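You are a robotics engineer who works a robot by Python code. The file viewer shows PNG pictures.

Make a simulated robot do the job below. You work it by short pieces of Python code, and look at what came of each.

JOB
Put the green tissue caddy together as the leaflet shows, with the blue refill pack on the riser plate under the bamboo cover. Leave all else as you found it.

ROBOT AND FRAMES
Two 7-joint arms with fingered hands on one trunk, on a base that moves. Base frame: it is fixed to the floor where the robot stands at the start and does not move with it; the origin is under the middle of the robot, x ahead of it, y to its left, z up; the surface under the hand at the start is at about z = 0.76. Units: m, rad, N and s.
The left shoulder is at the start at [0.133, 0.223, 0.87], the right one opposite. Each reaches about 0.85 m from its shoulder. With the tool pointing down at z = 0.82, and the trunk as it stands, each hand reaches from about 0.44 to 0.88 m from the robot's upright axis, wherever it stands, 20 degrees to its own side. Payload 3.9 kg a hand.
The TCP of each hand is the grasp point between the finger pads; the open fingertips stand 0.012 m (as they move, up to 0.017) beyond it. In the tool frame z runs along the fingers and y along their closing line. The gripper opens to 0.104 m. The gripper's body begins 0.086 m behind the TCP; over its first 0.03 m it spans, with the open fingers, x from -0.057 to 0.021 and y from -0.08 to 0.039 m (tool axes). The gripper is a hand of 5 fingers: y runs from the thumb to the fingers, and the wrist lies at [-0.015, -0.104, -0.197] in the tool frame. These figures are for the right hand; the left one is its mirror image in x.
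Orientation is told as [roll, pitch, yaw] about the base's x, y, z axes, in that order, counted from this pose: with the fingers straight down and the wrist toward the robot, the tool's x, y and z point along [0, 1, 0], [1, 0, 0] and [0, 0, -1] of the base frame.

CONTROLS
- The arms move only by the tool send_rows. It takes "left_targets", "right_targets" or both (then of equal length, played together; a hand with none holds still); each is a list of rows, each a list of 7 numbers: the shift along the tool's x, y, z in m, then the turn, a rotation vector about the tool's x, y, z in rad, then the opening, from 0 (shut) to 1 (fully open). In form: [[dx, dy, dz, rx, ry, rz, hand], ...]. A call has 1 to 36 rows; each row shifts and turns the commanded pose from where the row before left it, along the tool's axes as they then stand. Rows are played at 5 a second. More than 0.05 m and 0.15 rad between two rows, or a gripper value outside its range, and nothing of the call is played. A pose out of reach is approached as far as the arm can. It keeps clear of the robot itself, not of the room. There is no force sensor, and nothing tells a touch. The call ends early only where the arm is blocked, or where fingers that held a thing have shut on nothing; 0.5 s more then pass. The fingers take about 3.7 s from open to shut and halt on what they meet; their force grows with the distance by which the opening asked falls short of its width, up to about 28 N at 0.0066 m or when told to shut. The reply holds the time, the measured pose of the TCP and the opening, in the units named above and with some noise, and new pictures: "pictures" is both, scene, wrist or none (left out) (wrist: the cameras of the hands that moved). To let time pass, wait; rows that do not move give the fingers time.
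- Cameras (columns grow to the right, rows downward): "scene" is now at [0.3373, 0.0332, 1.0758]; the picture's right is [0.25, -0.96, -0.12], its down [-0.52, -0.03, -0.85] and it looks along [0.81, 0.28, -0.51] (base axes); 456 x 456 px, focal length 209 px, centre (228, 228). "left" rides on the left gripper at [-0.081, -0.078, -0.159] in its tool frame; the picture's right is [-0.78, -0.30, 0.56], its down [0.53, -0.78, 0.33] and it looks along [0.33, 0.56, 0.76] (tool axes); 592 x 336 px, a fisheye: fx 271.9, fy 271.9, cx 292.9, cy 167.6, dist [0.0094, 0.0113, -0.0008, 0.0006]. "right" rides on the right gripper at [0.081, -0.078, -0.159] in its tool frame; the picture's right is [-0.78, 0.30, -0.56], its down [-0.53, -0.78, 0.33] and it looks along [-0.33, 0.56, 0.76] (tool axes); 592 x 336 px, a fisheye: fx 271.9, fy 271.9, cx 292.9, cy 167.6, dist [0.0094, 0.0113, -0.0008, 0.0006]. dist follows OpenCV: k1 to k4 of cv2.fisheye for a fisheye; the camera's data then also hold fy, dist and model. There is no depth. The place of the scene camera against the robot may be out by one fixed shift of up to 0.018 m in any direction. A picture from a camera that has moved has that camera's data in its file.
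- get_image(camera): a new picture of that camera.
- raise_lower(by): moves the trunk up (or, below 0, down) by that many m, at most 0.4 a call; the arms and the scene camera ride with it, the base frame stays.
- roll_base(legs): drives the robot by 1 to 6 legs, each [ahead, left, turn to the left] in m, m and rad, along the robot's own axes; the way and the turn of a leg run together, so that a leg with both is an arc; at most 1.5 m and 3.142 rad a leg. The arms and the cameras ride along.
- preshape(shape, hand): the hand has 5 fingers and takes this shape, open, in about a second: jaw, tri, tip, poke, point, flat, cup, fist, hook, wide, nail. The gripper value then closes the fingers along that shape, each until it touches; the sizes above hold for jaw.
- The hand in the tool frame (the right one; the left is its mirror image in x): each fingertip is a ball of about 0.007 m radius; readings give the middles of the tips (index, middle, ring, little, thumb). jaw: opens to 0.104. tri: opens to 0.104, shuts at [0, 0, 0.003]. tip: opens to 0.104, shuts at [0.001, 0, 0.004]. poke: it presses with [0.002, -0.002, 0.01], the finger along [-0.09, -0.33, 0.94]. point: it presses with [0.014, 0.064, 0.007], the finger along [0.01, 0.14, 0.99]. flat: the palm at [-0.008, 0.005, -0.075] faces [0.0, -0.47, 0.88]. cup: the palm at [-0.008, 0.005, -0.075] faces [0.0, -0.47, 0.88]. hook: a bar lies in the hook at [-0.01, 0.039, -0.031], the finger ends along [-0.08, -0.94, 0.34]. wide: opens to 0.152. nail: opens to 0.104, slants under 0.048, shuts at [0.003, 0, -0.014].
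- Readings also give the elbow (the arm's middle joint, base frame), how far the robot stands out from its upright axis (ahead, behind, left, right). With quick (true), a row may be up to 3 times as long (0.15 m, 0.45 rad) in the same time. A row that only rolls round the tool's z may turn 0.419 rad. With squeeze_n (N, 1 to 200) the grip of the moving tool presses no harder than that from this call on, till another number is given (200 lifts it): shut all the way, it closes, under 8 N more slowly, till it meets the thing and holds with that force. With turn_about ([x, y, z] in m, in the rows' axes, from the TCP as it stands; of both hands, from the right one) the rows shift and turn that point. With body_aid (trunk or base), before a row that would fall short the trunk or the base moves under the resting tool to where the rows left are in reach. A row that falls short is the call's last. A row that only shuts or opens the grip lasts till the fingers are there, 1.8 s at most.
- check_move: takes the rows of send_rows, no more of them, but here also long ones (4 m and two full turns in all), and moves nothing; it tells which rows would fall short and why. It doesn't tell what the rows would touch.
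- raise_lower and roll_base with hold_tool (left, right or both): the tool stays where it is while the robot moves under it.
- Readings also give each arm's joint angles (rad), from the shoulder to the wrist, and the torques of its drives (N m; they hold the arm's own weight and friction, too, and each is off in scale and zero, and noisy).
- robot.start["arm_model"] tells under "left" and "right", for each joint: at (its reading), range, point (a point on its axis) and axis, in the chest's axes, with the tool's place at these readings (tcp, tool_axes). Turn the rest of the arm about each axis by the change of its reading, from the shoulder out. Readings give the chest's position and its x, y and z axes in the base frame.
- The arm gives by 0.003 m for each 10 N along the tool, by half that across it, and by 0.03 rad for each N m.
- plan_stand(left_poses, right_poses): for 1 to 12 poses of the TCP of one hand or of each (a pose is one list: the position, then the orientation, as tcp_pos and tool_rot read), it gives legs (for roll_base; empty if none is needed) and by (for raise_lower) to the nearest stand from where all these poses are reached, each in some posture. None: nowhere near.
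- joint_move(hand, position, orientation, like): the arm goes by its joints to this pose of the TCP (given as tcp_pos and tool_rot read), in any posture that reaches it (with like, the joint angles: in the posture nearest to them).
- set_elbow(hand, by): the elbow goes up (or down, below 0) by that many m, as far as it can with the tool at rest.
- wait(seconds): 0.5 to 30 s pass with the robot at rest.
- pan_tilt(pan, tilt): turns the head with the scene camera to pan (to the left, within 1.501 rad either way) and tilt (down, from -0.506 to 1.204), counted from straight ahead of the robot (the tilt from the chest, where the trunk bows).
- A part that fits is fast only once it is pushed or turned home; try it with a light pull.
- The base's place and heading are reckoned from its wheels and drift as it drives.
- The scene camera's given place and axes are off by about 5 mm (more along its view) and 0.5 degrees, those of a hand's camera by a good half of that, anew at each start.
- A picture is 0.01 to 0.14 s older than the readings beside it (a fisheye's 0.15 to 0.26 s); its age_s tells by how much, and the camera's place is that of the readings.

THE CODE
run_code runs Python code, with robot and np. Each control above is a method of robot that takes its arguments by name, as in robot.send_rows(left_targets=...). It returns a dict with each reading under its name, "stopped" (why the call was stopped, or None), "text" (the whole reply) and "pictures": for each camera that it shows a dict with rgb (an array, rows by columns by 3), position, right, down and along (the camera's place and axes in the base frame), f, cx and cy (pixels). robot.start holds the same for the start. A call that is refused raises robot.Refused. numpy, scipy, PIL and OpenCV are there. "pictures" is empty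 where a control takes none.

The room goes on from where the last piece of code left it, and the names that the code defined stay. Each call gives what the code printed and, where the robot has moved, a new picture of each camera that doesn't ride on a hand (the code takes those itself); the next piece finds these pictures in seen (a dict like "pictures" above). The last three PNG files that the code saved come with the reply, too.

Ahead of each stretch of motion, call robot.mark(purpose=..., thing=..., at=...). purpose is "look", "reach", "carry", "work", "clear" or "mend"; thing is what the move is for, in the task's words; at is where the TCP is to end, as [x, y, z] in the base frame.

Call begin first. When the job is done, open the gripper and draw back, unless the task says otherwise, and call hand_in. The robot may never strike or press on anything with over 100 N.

Request:
begin()

```text
The code runs in /workdir/runs/start0.
t: 0.0
left_tcp_pos: [0.4049, 0.3149, 1.0084]
left_tool_rot: [-0.003, 0.002, 0.002]
left_gripper_width: 0.1036
left_shape: jaw
left_fingertips: [[-0.0054, 0.0583, 0.0032], [0.0113, 0.0592, 0.0041], [0.0273, 0.06, -0.0004], [0.0424, 0.0568, -0.0191], [0.0007, -0.0595, 0.0023]]
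left_joint angles: [2.885, 1.176, -1.251, 1.944, 1.855, -2.014, 0.845]
left_joint torques: [5.93, -7.71, 3.6, -2.65, -0.4, 0.61, -0.04]
left_elbow: [0.2229, 0.52, 0.983]
right_tcp_pos: [0.5654, -0.0074, 1.0102]
right_tool_rot: [-0.002, 0.002, 0.001]
right_gripper_width: 0.1037
right_shape: jaw
right_fingertips: [[0.0064, 0.0573, 0.0031], [-0.011, 0.0592, 0.0043], [-0.0275, 0.0594, 0.001], [-0.0436, 0.056, -0.0191], [0.0005, -0.0592, 0.0018]]
right_joint angles: [2.489, 0.169, -1.044, 1.393, 1.279, -2.014, 1.108]
right_joint torques: [14.92, 1.09, 5.13, -1.26, -0.56, 0.38, 0.01]
right_elbow: [0.4205, -0.2618, 1.0267]
trunk travel left (down, up): [-0.031, 0.36]
robot x, y, heading: [-0.0028, -0.0002, -0.002]
stands out: [0.641, 0.46, 0.592, 0.335]
chest position: [0.1001, 0.0008, 0.8871]
chest axes: [[0.8969, -0.0007, -0.4422], [0.0, 1.0, -0.0016], [0.4422, 0.0015, 0.8969]]
head pan, tilt: [0.281, 0.098]
at 0 s; pictures: scene
```

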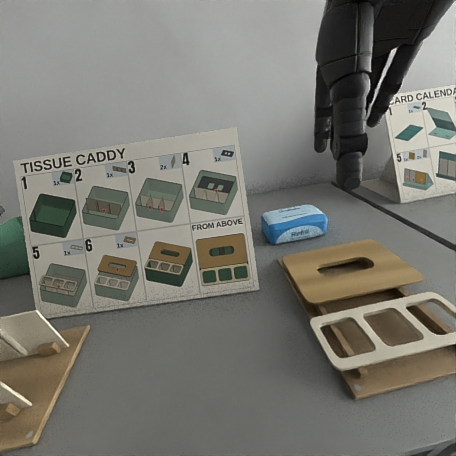

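```python
from PIL import Image
import cv2, json
print(robot.start.keys())
print(robot.start['text'])
def save(p,name,scale=1):
    im=Image.fromarray(p['rgb'])
    if scale!=1: im=im.resize((int(im.width*scale),int(im.height*scale)),Image.LANCZOS)
    im.save(name)
r=robot.get_image(camera='scene'); P0=r['pictures']['scene']; save(P0,'scene0.png',3)
print({k:v for k,v in P0.items() if k!='rgb'})
r=robot.get_image(camera='left'); L0=r['pictures']['left']; save(L0,'left0.png',2)
r=robot.get_image(camera='right'); R0=r['pictures']['right']; save(R0,'right0.png',2)
print({k:v for k,v in R0.items() if k!='rgb'})
print(robot.start['arm_model'])
```

```text
dict_keys(['stopped', 'text', 't', 'left_tcp_pos', 'left_tool_rot', 'left_gripper_width', 'left_shape', 'left_fingertips', 'left_joint angles', 'left_joint torques', 'left_elbow', 'right_tcp_pos', 'right_tool_rot', 'right_gripper_width', 'right_shape', 'right_fingertips', 'right_joint angles', 'right_joint torques', 'right_elbow', 'trunk travel left (down, up)', 'robot x, y, heading', 'stands out', 'chest position', 'chest axes', 'head pan, tilt', 'pictures', 'arm_model'])
t: 0.0
left_tcp_pos: [0.4049, 0.3149, 1.0084]
left_tool_rot: [-0.003, 0.002, 0.002]
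left_gripper_width: 0.1036
left_shape: jaw
left_fingertips: [[-0.0054, 0.0583, 0.0032], [0.0113, 0.0592, 0.0041], [0.0273, 0.06, -0.0004], [0.0424, 0.0568, -0.0191], [0.0007, -0.0595, 0.0023]]
left_joint angles: [2.885, 1.176, -1.251, 1.944, 1.855, -2.014, 0.845]
left_joint torques: [5.93, -7.71, 3.6, -2.65, -0.4, 0.61, -0.04]
left_elbow: [0.2229, 0.52, 0.983]
right_tcp_pos: [0.5654, -0.0074, 1.0102]
right_tool_rot: [-0.002, 0.002, 0.001]
right_gripper_width: 0.1037
right_shape: jaw
right_fingertips: [[0.0064, 0.0573, 0.0031], [-0.011, 0.0592, 0.0043], [-0.0275, 0.0594, 0.001], [-0.0436, 0.056, -0.0191], [0.0005, -0.0592, 0.0018]]
right_joint angles: [2.489, 0.169, -1.044, 1.393, 1.279, -2.014, 1.108]
right_joint torques: [14.92, 1.09, 5.13, -1.26, -0.56, 0.38, 0.01]
right_elbow: [0.4205, -0.2618, 1.0267]
trunk travel left (down, up): [-0.031, 0.36]
robot x, y, heading: [-0.0028, -0.0002, -0.002]
stands out: [0.641, 0.46, 0.592, 0.335]
chest position: [0.1001, 0.0008, 0.8871]
chest axes: [[0.8969, -0.0007, -0.4422], [0.0, 1.0, -0.0016], [0.4422, 0.0015, 0.8969]]
head pan, tilt: [0.281, 0.098]
{'position': array([0.3373, 0.0332, 1.0758]), 'right': array([ 0.2491, -0.9609, -0.1212]), 'down': array([-0.5237, -0.0283, -0.8515]), 'along': array([ 0.8147,  0.2756, -0.5102]), 'f': 208.9, 'cx': 228.0, 'cy': 228.0, 'age_s': 0.099}
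{'position': array([0.4871, 0.0751, 1.1668]), 'right': array([ 0.2954, -0.7756,  0.5579]), 'down': array([-0.7777, -0.5344, -0.331 ]), 'along': array([ 0.5549, -0.3361, -0.7611]), 'f': 271.9, 'cx': 292.9, 'cy': 167.6, 'fy': 271.9, 'dist': array([ 0.0094,  0.0113, -0.0008,  0.0006]), 'model': 'fisheye', 'age_s': 0.176}
{'left': {'at': [2.88555, 1.17635, -1.25123, 1.9436, 1.85581, -2.01411, 0.84491], 'range': [[-1.15192, 2.96706], [-0.40143, 2.56563], [-2.56563, 2.56563], [0.03491, 2.51327], [-2.86234, 2.86234], [-2.00713, 2.00713], [-3.00197, 3.00197]], 'point': [[0.0368, 0.1521, -0.0001], [0.0368, 0.2216, 0.0], [0.0461, 0.3123, 0.0367], [0.0663, 0.5166, 0.1408], [0.0565, 0.4656, 0.2249], [0.0331, 0.3264, 0.3744], [0.0822, 0.3265, 0.3498]], 'axis': [[0.0007, -1.0, -0.0015], [-0.9682, -0.0011, 0.25], [-0.0954, -0.9228, -0.3734], [0.9918, -0.1201, 0.0433], [0.1137, 0.6771, -0.7271], [-0.3344, -0.663, -0.6697], [-0.8939, -0.002, 0.4483]], 'slides': [False, False, False, False, False, False, False], 'tcp': [0.2143, 0.3119, 0.244], 'tool_axes': [[-0.0013, 1.0, 0.0018], [0.896, 0.0004, 0.4441], [0.4441, 0.0022, -0.896]]}, 'right': {'at': [2.48971, 0.1693, -1.04318, 1.39242, 1.27898, -2.01428, 1.10863], 'range': [[-1.15192, 2.96706], [-0.40143, 2.56563], [-2.56563, 2.56563], [0.03491, 2.51327], [-2.86234, 2.86234], [-2.00713, 2.00713], [-3.00197, 3.00197]], 'point': [[0.037, -0.155, -0.0006], [0.0371, -0.2245, -0.0007], [0.0956, -0.2411, 0.0765], [0.2259, -0.2629, 0.265], [0.2191, -0.1911, 0.3326], [0.1773, -0.0251, 0.4465], [0.2264, -0.025, 0.4219]], 'axis': [[0.0007, -1.0, -0.0015], [0.7969, 0.0015, -0.6041], [0.5955, -0.1692, 0.7853], [-0.7394, -0.4975, 0.4536], [-0.2033, 0.8073, 0.554], [0.4019, -0.4472, 0.7991], [0.8937, 0.0015, -0.4486]], 'slides': [False, False, False, False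, False, False, False], 'tcp': [0.3584, -0.0097, 0.3161], 'tool_axes': [[-0.0007, 1.0, 0.002], [0.8961, -0.0003, 0.4438], [0.4438, 0.0021, -0.8961]]}}
at 0 s; pictures: scene0.png, left0.png, right0.png
```

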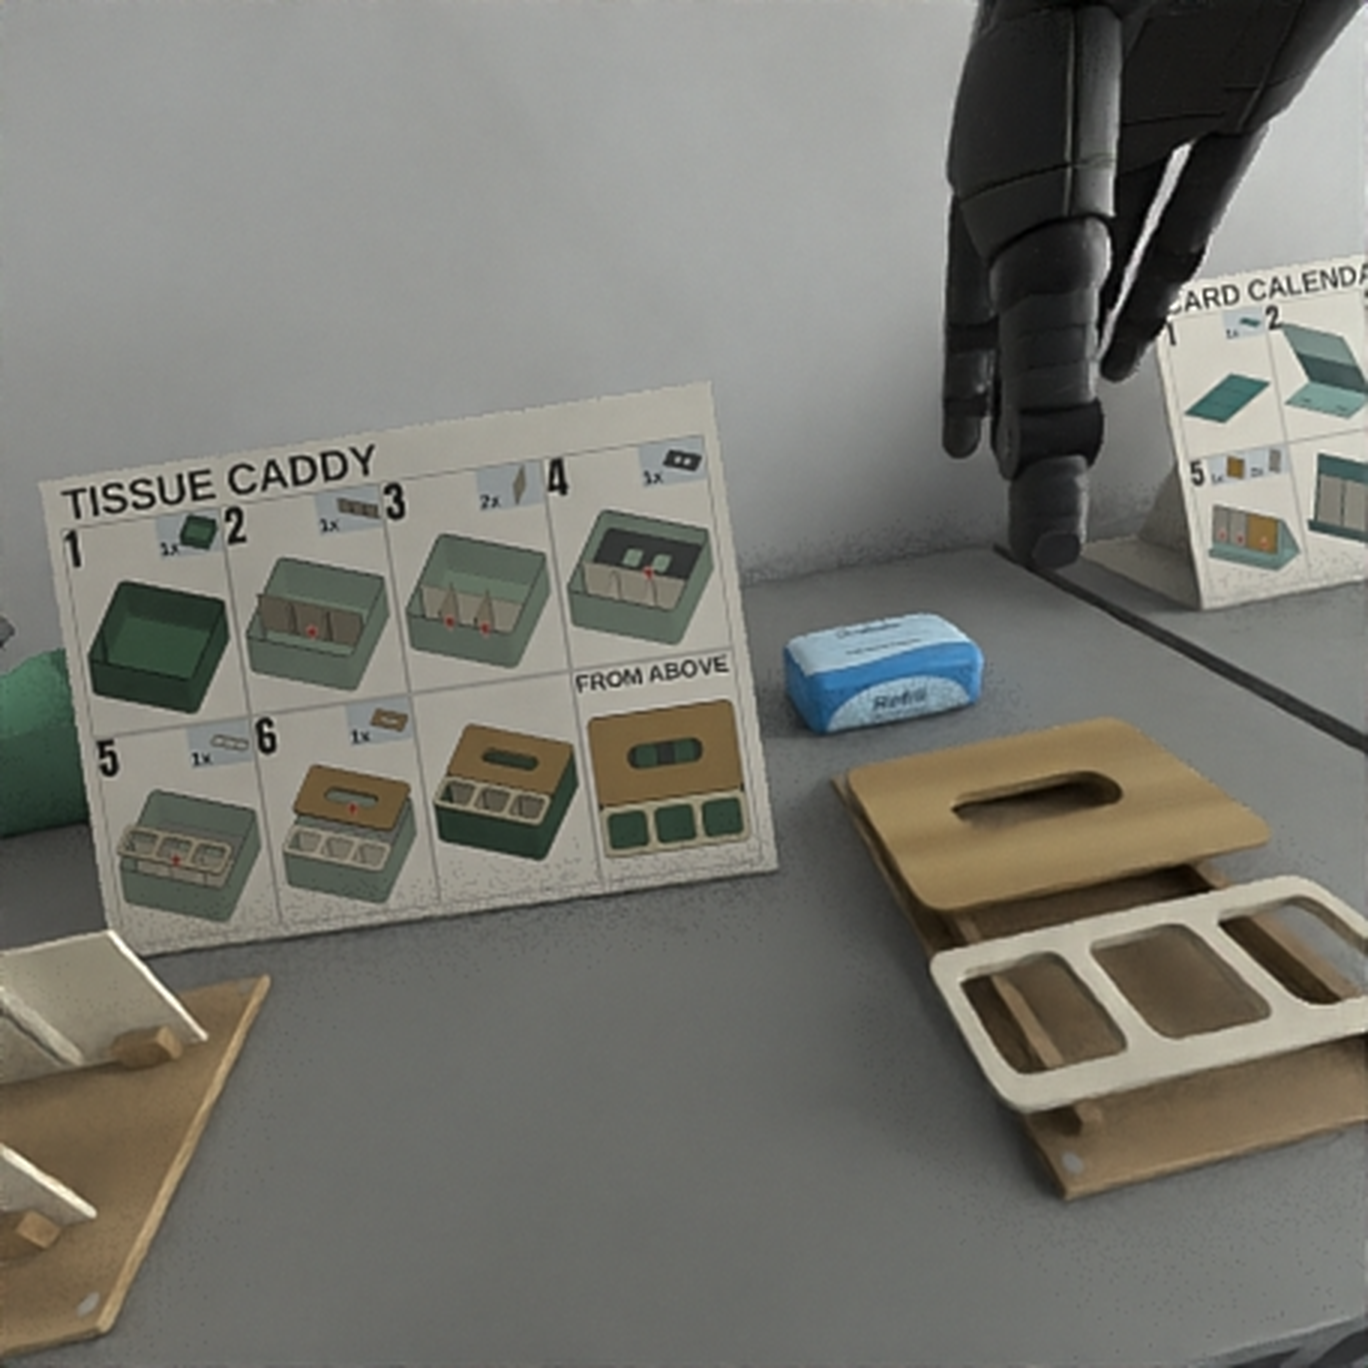

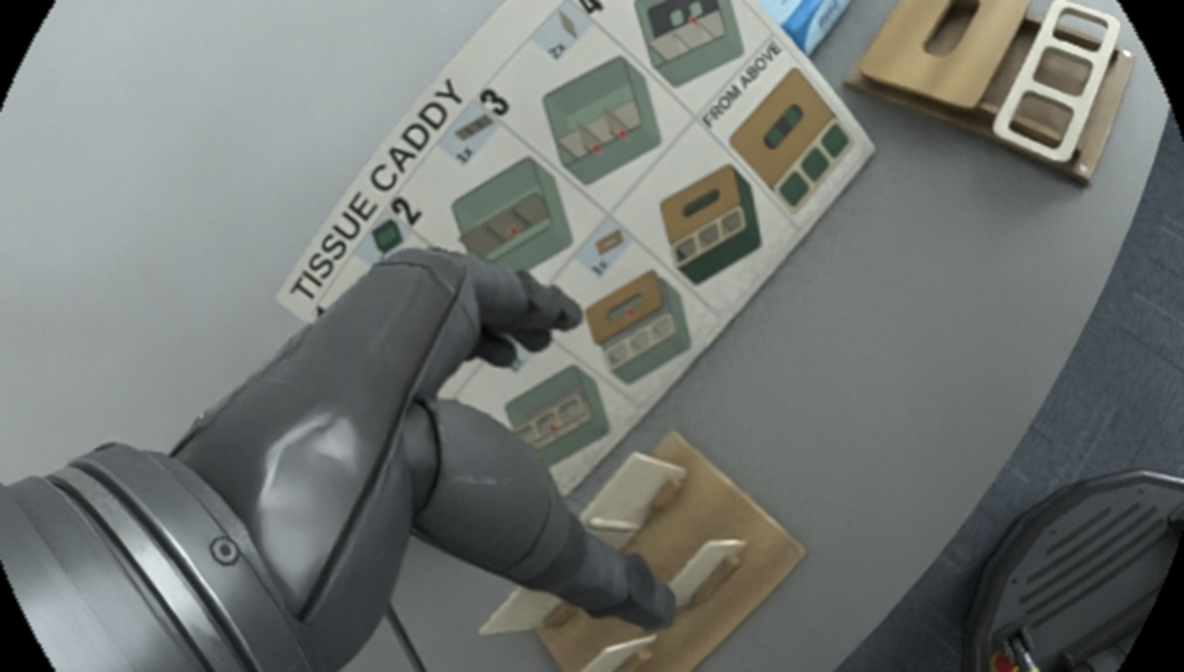

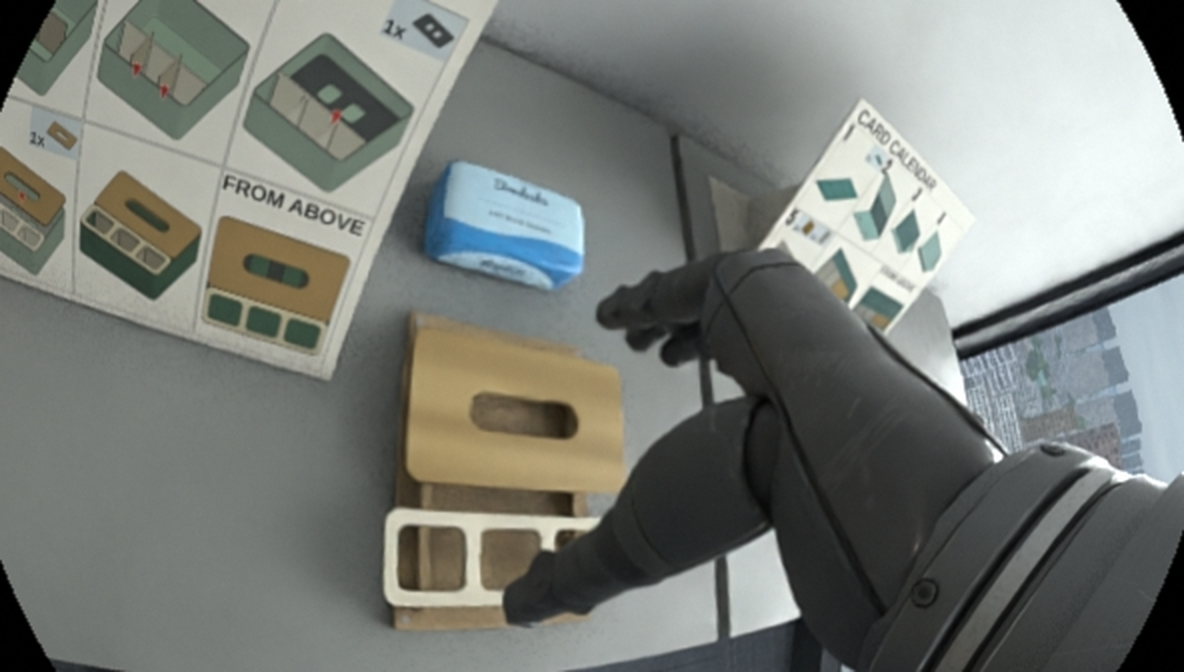

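```python
robot.mark(purpose='look',thing='tissue caddy parts',at=robot.start['left_tcp_pos'])
r=robot.pan_tilt(pan=1.0,tilt=0.35); P1=r['pictures']['scene']; save(P1,'scene1.png',3)
print(r['text'])
print({k:v for k,v in P1.items() if k!='rgb'})
```

```text
t: 1.5
left_tcp_pos: [0.4047, 0.3149, 1.0087]
left_tool_rot: [-0.003, 0.002, 0.002]
left_gripper_width: 0.1036
left_shape: jaw
left_fingertips: [[-0.0054, 0.0583, 0.0032], [0.0113, 0.0592, 0.0041], [0.0273, 0.06, -0.0004], [0.0424, 0.0568, -0.0191], [0.0007, -0.0595, 0.0023]]
left_joint angles: [2.885, 1.176, -1.251, 1.943, 1.857, -2.016, 0.845]
left_joint torques: [5.8, -8.1, 3.54, -2.44, -0.41, 0.61, -0.05]
left_elbow: [0.2229, 0.52, 0.983]
right_tcp_pos: [0.5658, -0.0076, 1.01]
right_tool_rot: [-0.002, 0.004, 0.001]
right_gripper_width: 0.1037
right_shape: jaw
right_fingertips: [[0.0064, 0.0573, 0.0031], [-0.011, 0.0592, 0.0043], [-0.0275, 0.0594, 0.001], [-0.0436, 0.056, -0.0191], [0.0005, -0.0592, 0.0018]]
right_joint angles: [2.489, 0.169, -1.044, 1.391, 1.279, -2.014, 1.107]
right_joint torques: [14.56, 1.57, 4.83, -1.36, -0.57, 0.39, 0.14]
right_elbow: [0.4205, -0.2618, 1.0267]
trunk travel left (down, up): [-0.031, 0.36]
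robot x, y, heading: [-0.0028, -0.0002, -0.002]
stands out: [0.642, 0.46, 0.592, 0.335]
chest position: [0.1001, 0.0009, 0.8871]
chest axes: [[0.8969, -0.0007, -0.4422], [0.0, 1.0, -0.0017], [0.4422, 0.0015, 0.8969]]
head pan, tilt: [1.0, 0.349]
{'position': array([0.2818, 0.0971, 1.071 ]), 'right': array([ 0.7545, -0.5414, -0.3711]), 'down': array([-0.5815, -0.2892, -0.7604]), 'along': array([ 0.3043,  0.7895, -0.533 ]), 'f': 208.9, 'cx': 228.0, 'cy': 228.0, 'age_s': 0.117}
at 1 s; pictures: scene, scene1.png
```

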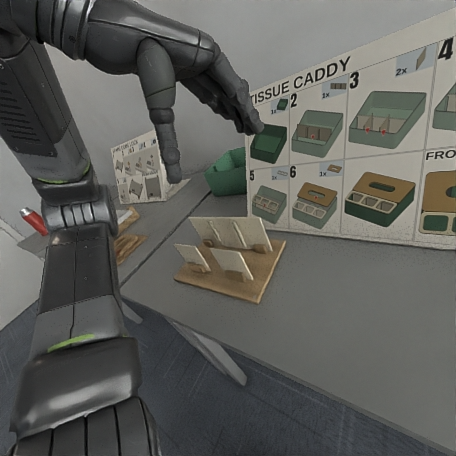

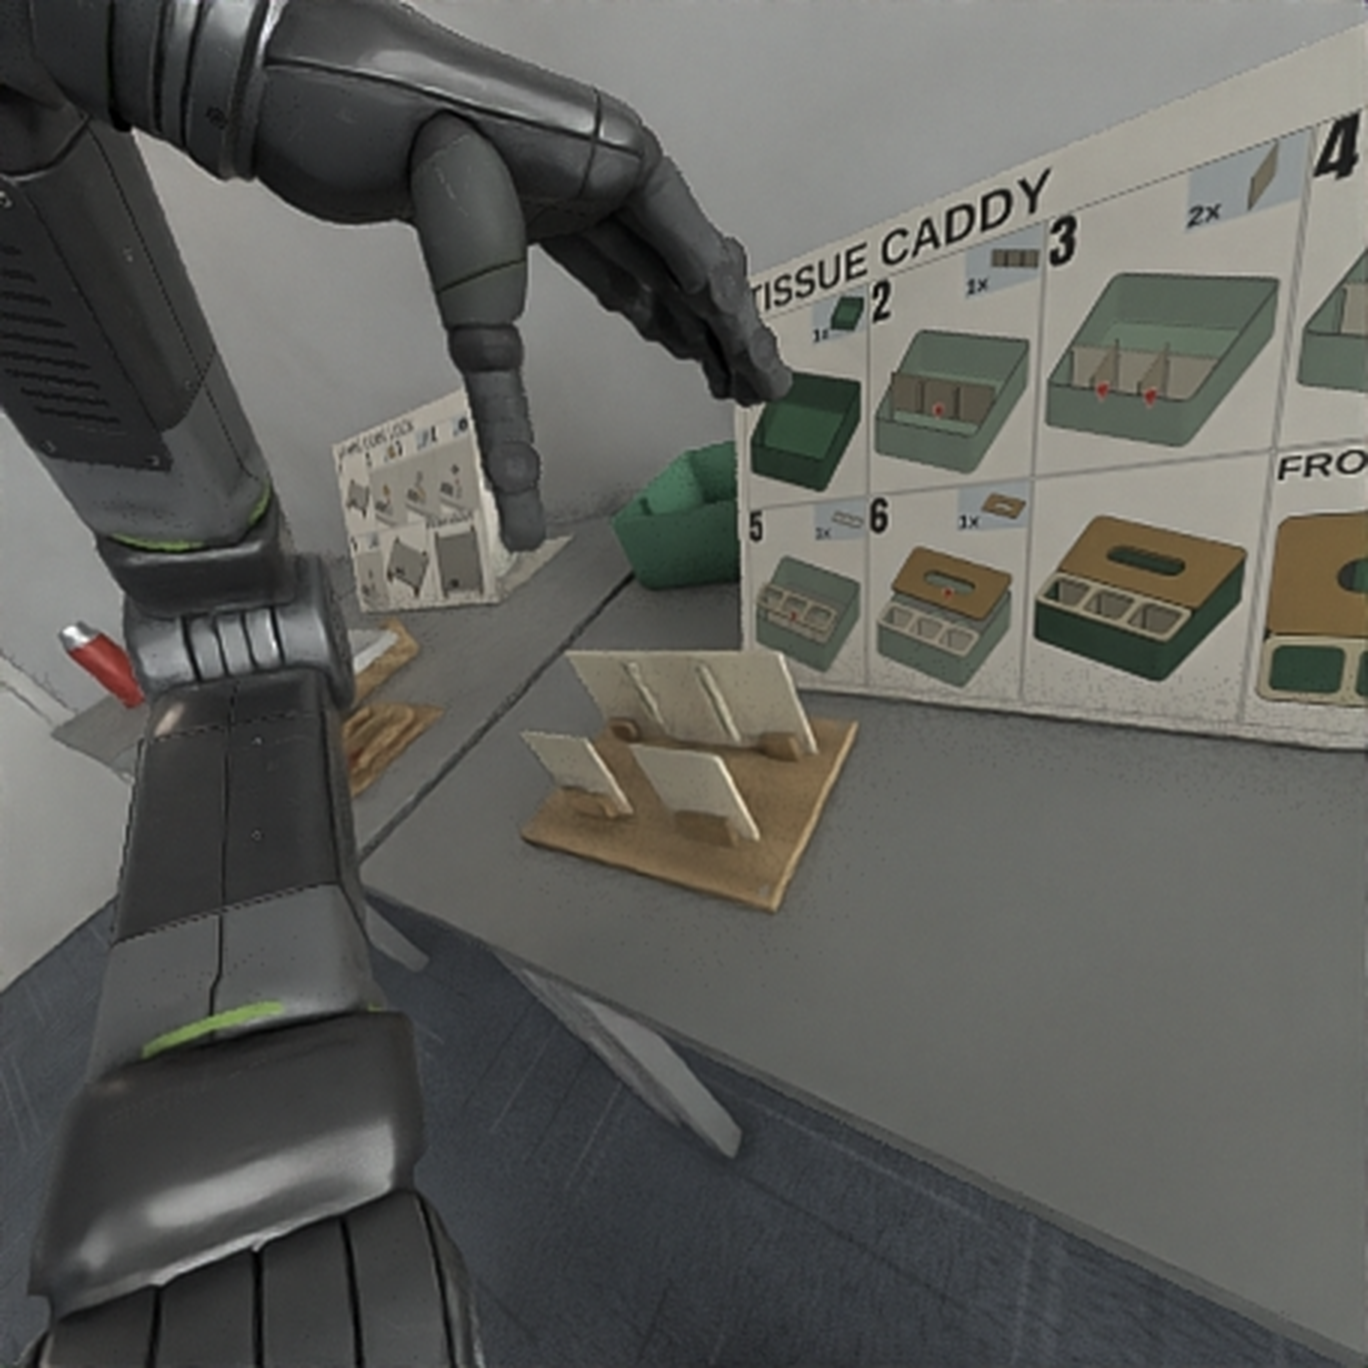

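```python
def ray(p,u,v):
    if p.get('model')=='fisheye':
        K=np.array([[p['f'],0,p['cx']],[0,p['fy'],p['cy']],[0,0,1.]])
        xd=(u-p['cx'])/p['f']; yd=(v-p['cy'])/p['fy']; td=np.hypot(xd,yd); k=p['dist']
        t=td
        for _ in range(20):
            t=td/(1+k[0]*t**2+k[1]*t**4+k[2]*t**6+k[3]*t**8)
        s=np.sin(t)/max(td,1e-9)
        d=xd*s*np.array(p['right'])+yd*s*np.array(p['down'])+np.cos(t)*np.array(p['along'])
    else:
        d=(u-p['cx'])/p['f']*np.array(p['right'])+(v-p['cy'])/p['f']*np.array(p['down'])+np.array(p['along'])
    return np.array(p['position']),d/np.linalg.norm(d)
def onz(p,u,v,z=0.76):
    o,d=ray(p,u,v); return o+d*(z-o[2])/d[2]
def proj(p,X):
    X=np.atleast_2d(X)-np.array(p['position'])
    x=X@p['right'];y=X@p['down'];z=X@p['along']
    if p.get('model')=='fisheye':
        r=np.hypot(x,y); t=np.arctan2(r,z);k=p['dist']
        td=t*(1+k[0]*t**2+k[1]*t**4+k[2]*t**6+k[3]*t**8)
        return np.stack([p['cx']+p['f']*td*x/np.maximum(r,1e-12),p['cy']+p['fy']*td*y/np.maximum(r,1e-12)],1)
    return np.stack([p['cx']+p['f']*x/z,p['cy']+p['f']*y/z],1)
def tri(obs):
    A=np.zeros((3,3));b=np.zeros(3)
    for p,u,v in obs:
        o,d=ray(p,u,v);M=np.eye(3)-np.outer(d,d);A+=M;b+=M@o
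    X=np.linalg.solve(A,b)
    return X,[np.round(proj(p,X)[0]-[u,v],1).tolist() for p,u,v in obs]
np.set_printoptions(precision=4,suppress=True,linewidth=160)
for n,(u,v) in dict(tubFL=(640,588),tubF=(735,582),leafL=(745,690),rackFR=(777,910),rackBR=(857,725),rackFL=(523,838),tableFL=(360,885),edge=(1368,1345)).items():
    print(n,onz(P1,u/3,v/3))
for n,(u,v) in dict(tub=(0,838),tubF=(85,822),leafL=(115,958),leafR=(778,870),rackFR=(103,1335),rackBR=(268,985),packFL=(812,735),packFR=(980,705),trayFL=(1067,1200),wall=(750,585),wall2=(995,548)).items():
    print(n,onz(P0,u/3,v/3))
print(tri([(P0,40/3,480/3),(L0,277/2,297/2)]))
print(tri([(P0,778/3,870/3),(L0,875/2,150/2),(R0,330/2,378/2)]))
r=robot.pan_tilt(pan=-0.45,tilt=0.3); P2=r['pictures']['scene']; save(P2,'scene2.png',3)
```

```text
tubFL [0.5529 0.7915 0.76  ]
tubF [0.6076 0.658  0.76  ]
leafL [0.4826 0.4932 0.76  ]
rackFR [0.3563 0.3153 0.76  ]
rackBR [0.4972 0.379  0.76  ]
rackFL [0.2657 0.5241 0.76  ]
tableFL [0.1371 0.6163 0.76  ]
edge [0.3737 0.0781 0.76  ]
tub [0.56   0.7418 0.76  ]
tubF [0.5877 0.6779 0.76  ]
leafL [0.4843 0.4975 0.76  ]
leafR [0.619 0.083 0.76 ]
rackFR [0.3471 0.3132 0.76  ]
rackBR [0.4871 0.372  0.76  ]
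packFL [0.7674 0.0735 0.76  ]
packFR [ 0.822  -0.0618  0.76  ]
trayFL [ 0.4689 -0.0491  0.76  ]
wall [1.0882 0.1786 0.76  ]
wall2 [ 1.1989 -0.1266  0.76  ]
(array([0.6083, 0.5072, 1.0348]), [[-0.2, 0.4], [-0.3, -0.6]])
(array([0.616 , 0.0821, 0.7583]), [[0.3, 1.8], [-0.4, -2.0], [-1.3, -0.7]])
at 3 s; pictures: scene, scene2.png
```

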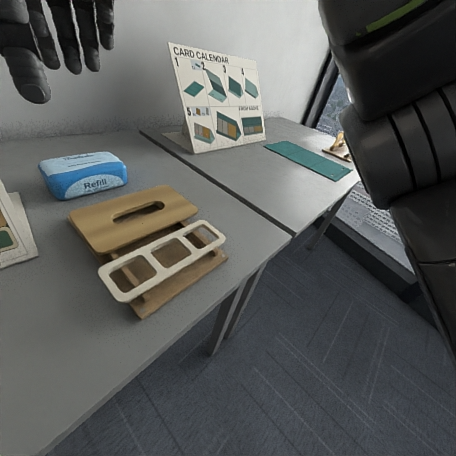

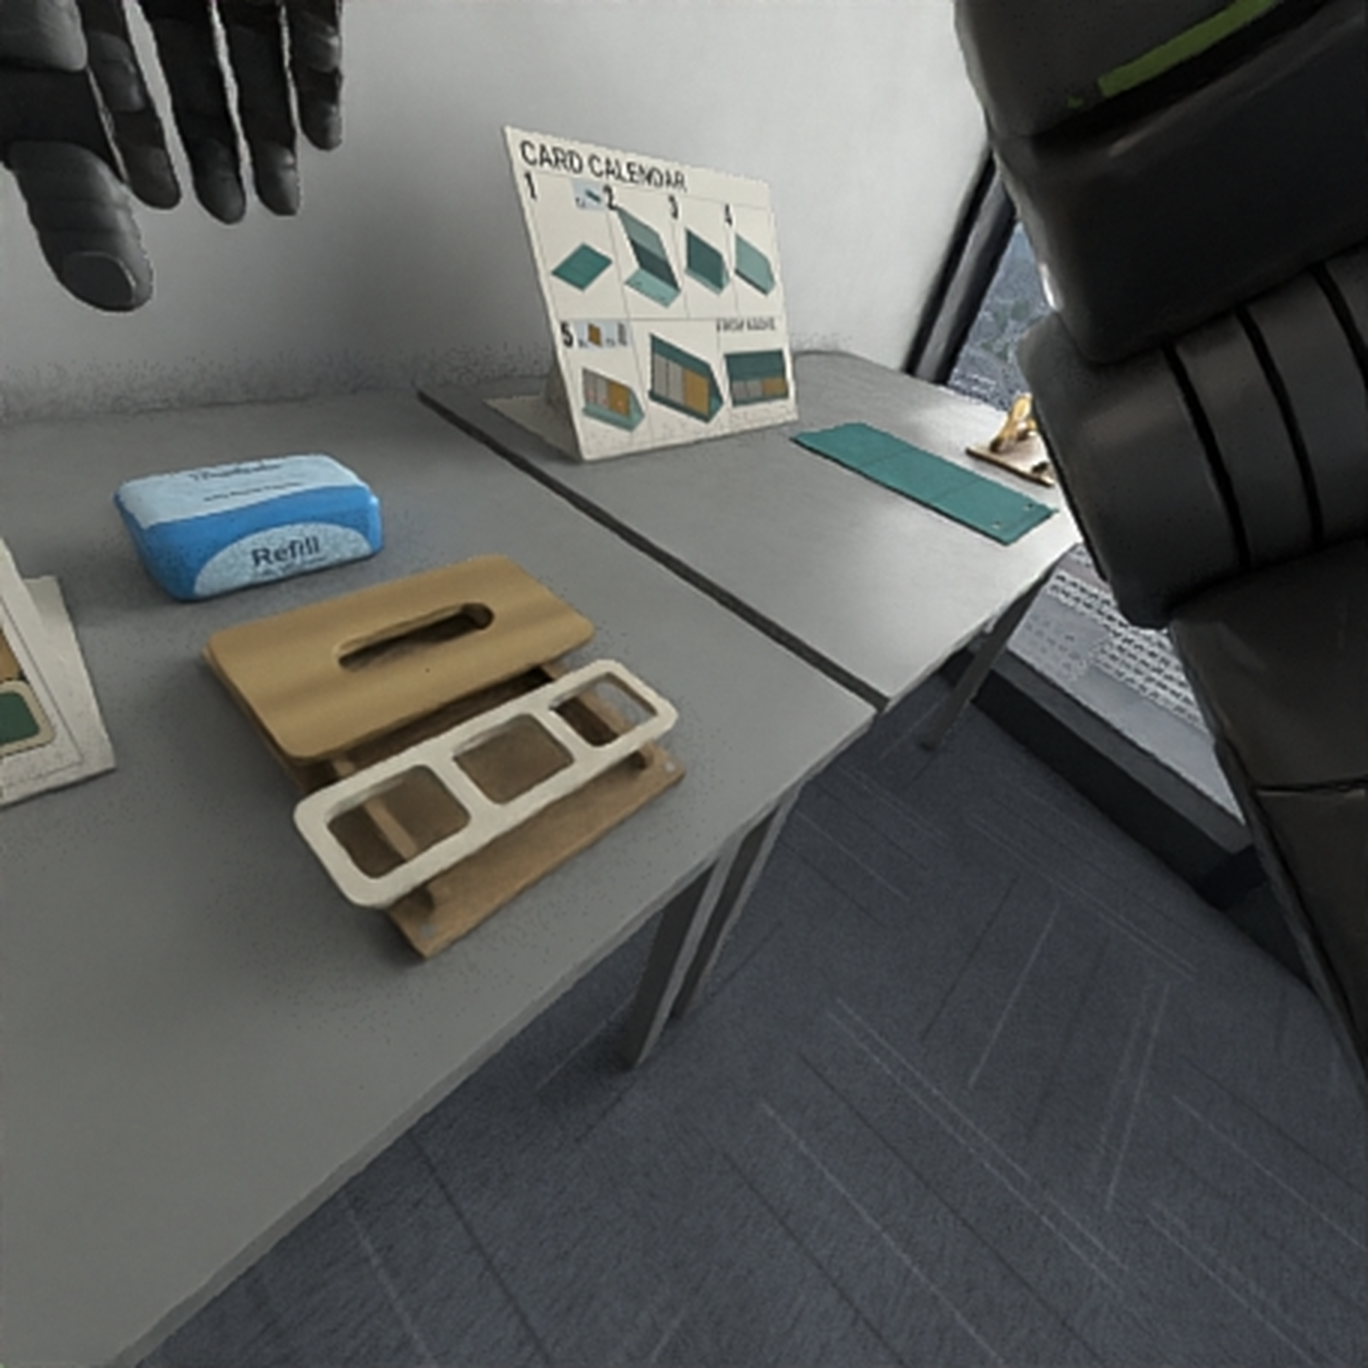

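```python
def crop(p,box,name,s=6):
    im=Image.fromarray(p['rgb']).crop(box); im=im.resize((im.width*s,im.height*s),Image.BICUBIC); im.save(name)
crop(R0,(0,0,260,200),'c1.png',5)
crop(P1,(190,30,456,250),'c2.png',5)
crop(L0,(180,0,450,250),'c3.png',5)
```

```text
at 3 s; pictures: c1.png, c2.png, c3.png
```

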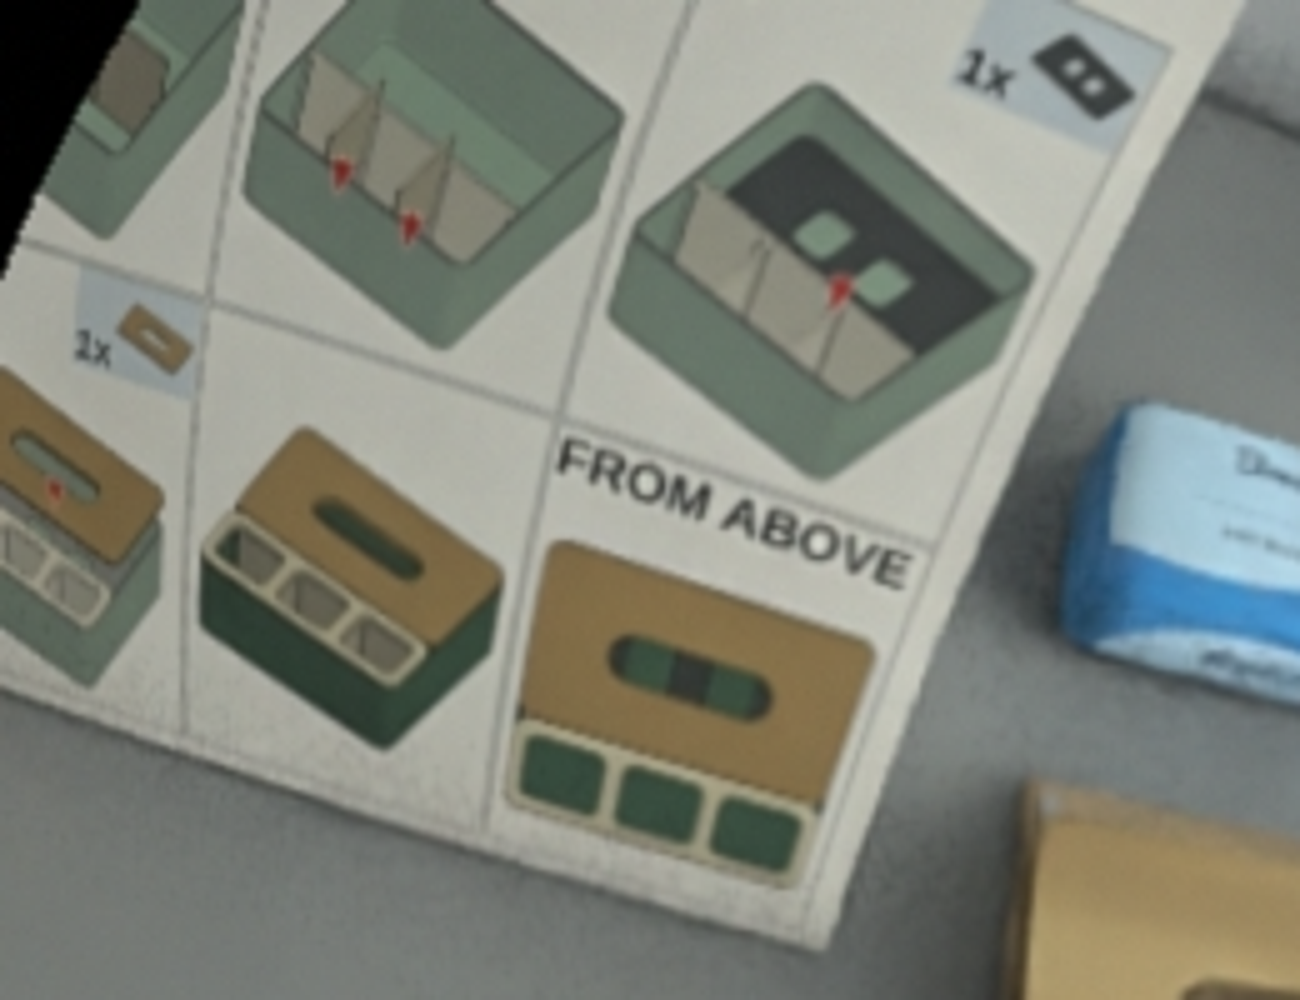

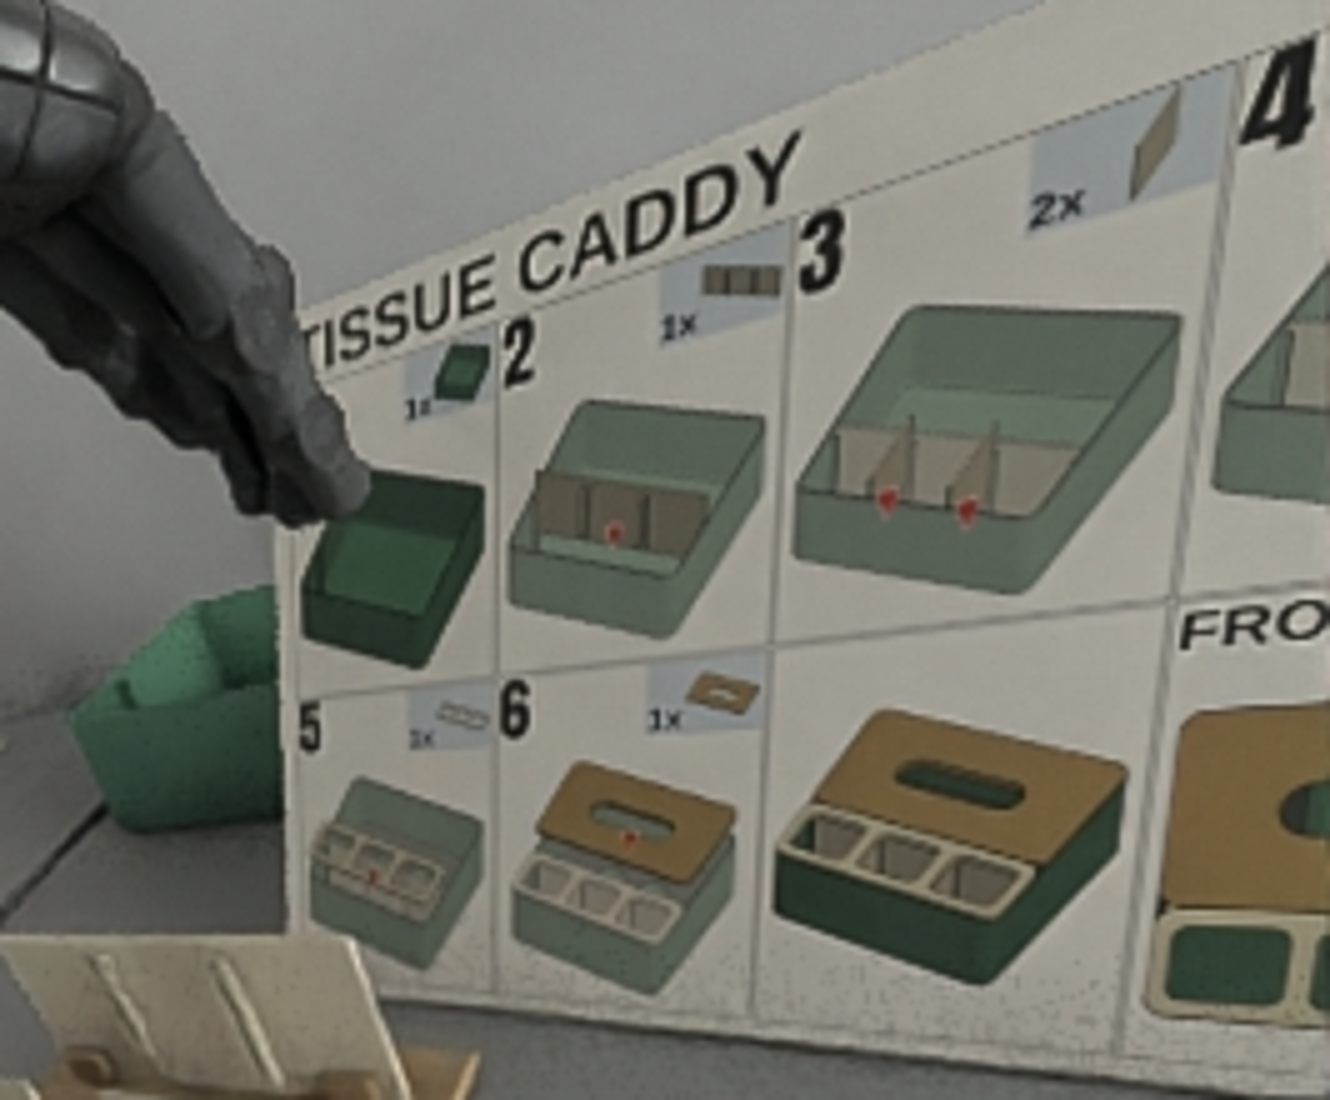

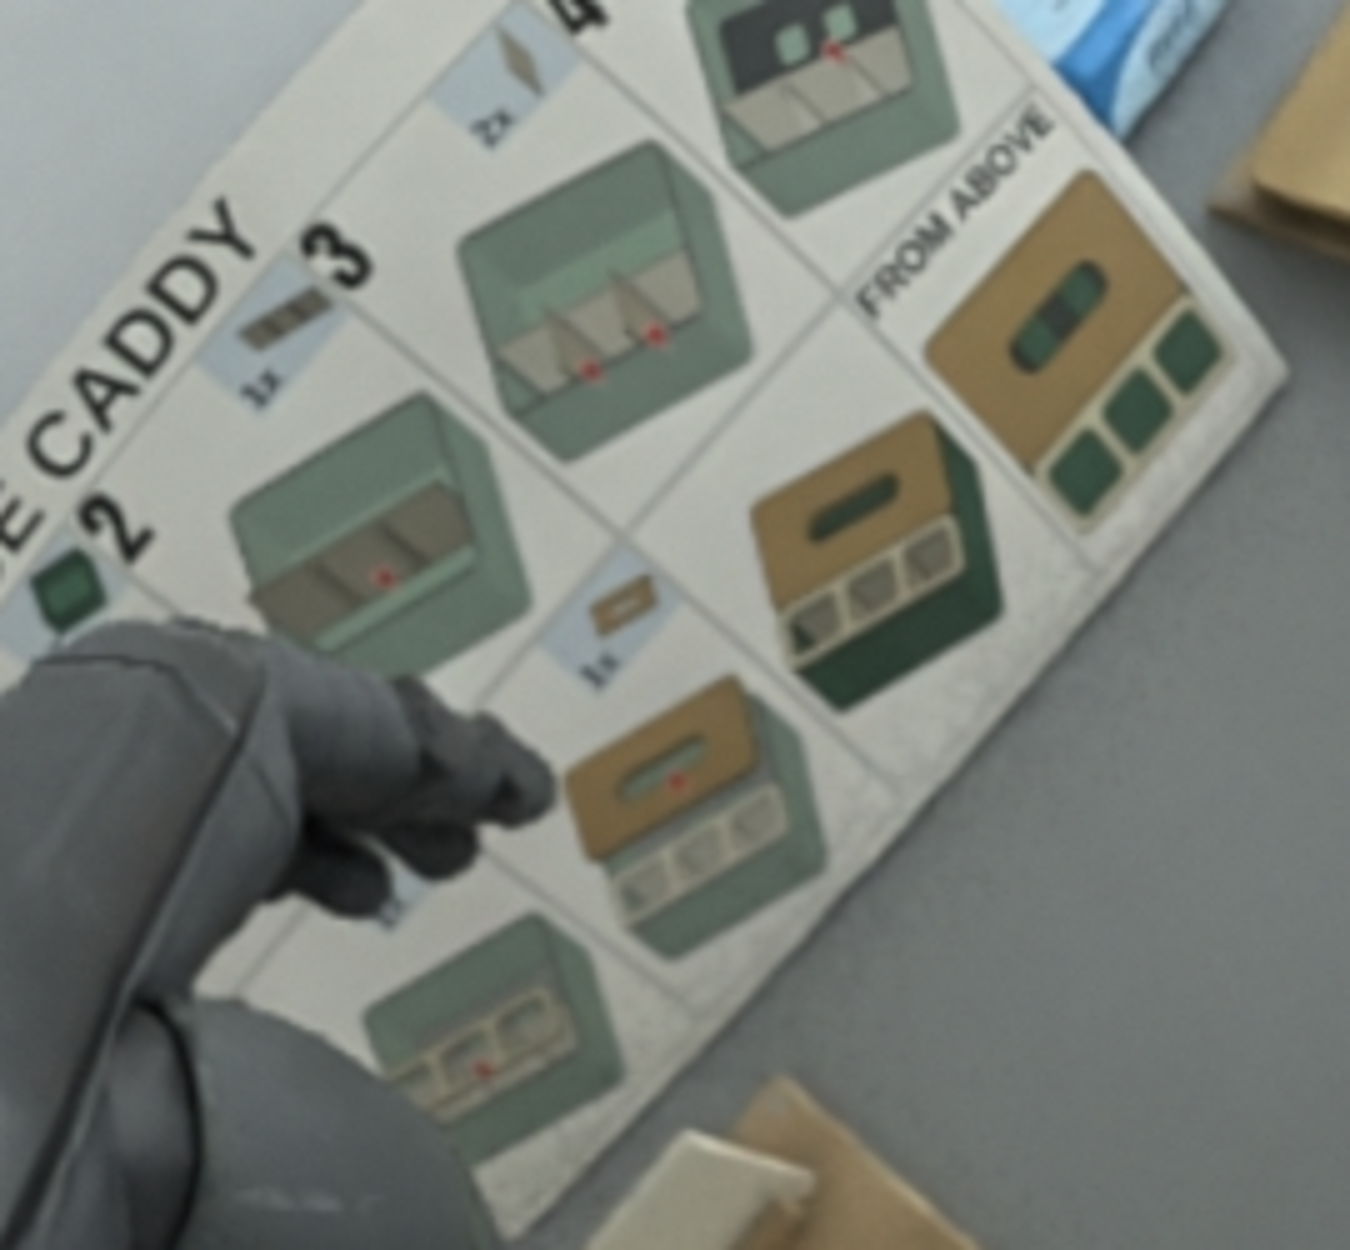

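```python
print(onz(P1,735/3,1150/3,0),onz(P1,420/3,965/3,0),onz(P2,632/3,1065/3,0),onz(P2,878/3,710/3),onz(P2,100/3,1365/3))
robot.mark(purpose='look',thing='green caddy box and riser plate',at=[0.405,0.315,1.29])
r=robot.raise_lower(by=0.28)
r=robot.pan_tilt(pan=0.75,tilt=0.55); P3=r['pictures']['scene']; save(P3,'scene3.png',3)
print(r['text'])
print({k:v for k,v in P3.items() if k!='rgb'})
L3=robot.get_image(camera='left')['pictures']['left']; save(L3,'left3.png',2)
R3=robot.get_image(camera='right')['pictures']['right']; save(R3,'right3.png',2)
```

```text
[0.2185 0.6004 0.    ] [-0.1275  1.4222  0.    ] [ 0.5808 -0.3013  0.    ] [ 0.5604 -0.3833  0.76  ] [0.374  0.0543 0.76  ]
t: 9.4
left_tcp_pos: [0.4034, 0.3163, 1.2877]
left_tool_rot: [-0.001, 0.004, 0.001]
left_gripper_width: 0.1036
left_shape: jaw
left_fingertips: [[-0.0054, 0.0583, 0.0032], [0.0113, 0.0592, 0.0041], [0.0273, 0.06, -0.0004], [0.0424, 0.0568, -0.0191], [0.0007, -0.0595, 0.0023]]
left_joint angles: [1.866, 1.021, -0.867, 1.822, 1.468, -1.986, 0.71]
left_joint torques: [9.94, -3.22, 4.78, -1.16, -0.32, 0.68, -0.05]
left_elbow: [0.1903, 0.493, 1.2563]
right_tcp_pos: [0.5654, -0.0049, 1.2892]
right_tool_rot: [-0.003, -0.003, 0.001]
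right_gripper_width: 0.1037
right_shape: jaw
right_fingertips: [[0.0064, 0.0573, 0.0031], [-0.011, 0.0592, 0.0043], [-0.0275, 0.0594, 0.001], [-0.0436, 0.056, -0.0191], [0.0005, -0.0592, 0.0018]]
right_joint angles: [1.833, 0.009, -0.848, 1.047, 0.815, -1.902, 0.75]
right_joint torques: [17.17, 1.34, 4.39, 1.74, -0.47, 0.48, 0.09]
right_elbow: [0.3353, -0.2129, 1.2837]
trunk travel left (down, up): [-0.311, 0.08]
robot x, y, heading: [-0.0028, -0.0002, -0.002]
stands out: [0.641, 0.36, 0.575, 0.287]
chest position: [-0.0209, 0.0026, 1.1973]
chest axes: [[0.9997, 0.0, -0.0264], [0.0, 1.0, -0.0017], [0.0264, 0.0017, 0.9996]]
head pan, tilt: [0.75, 0.552]
{'position': array([0.0839, 0.0762, 1.4164]), 'right': array([ 0.6824, -0.7308, -0.0168]), 'down': array([-0.4052, -0.359 , -0.8408]), 'along': array([ 0.6085,  0.5805, -0.5411]), 'f': 208.9, 'cx': 228.0, 'cy': 228.0, 'age_s': 0.119}
at 9 s; pictures: scene, scene3.png, left3.png, right3.png
```

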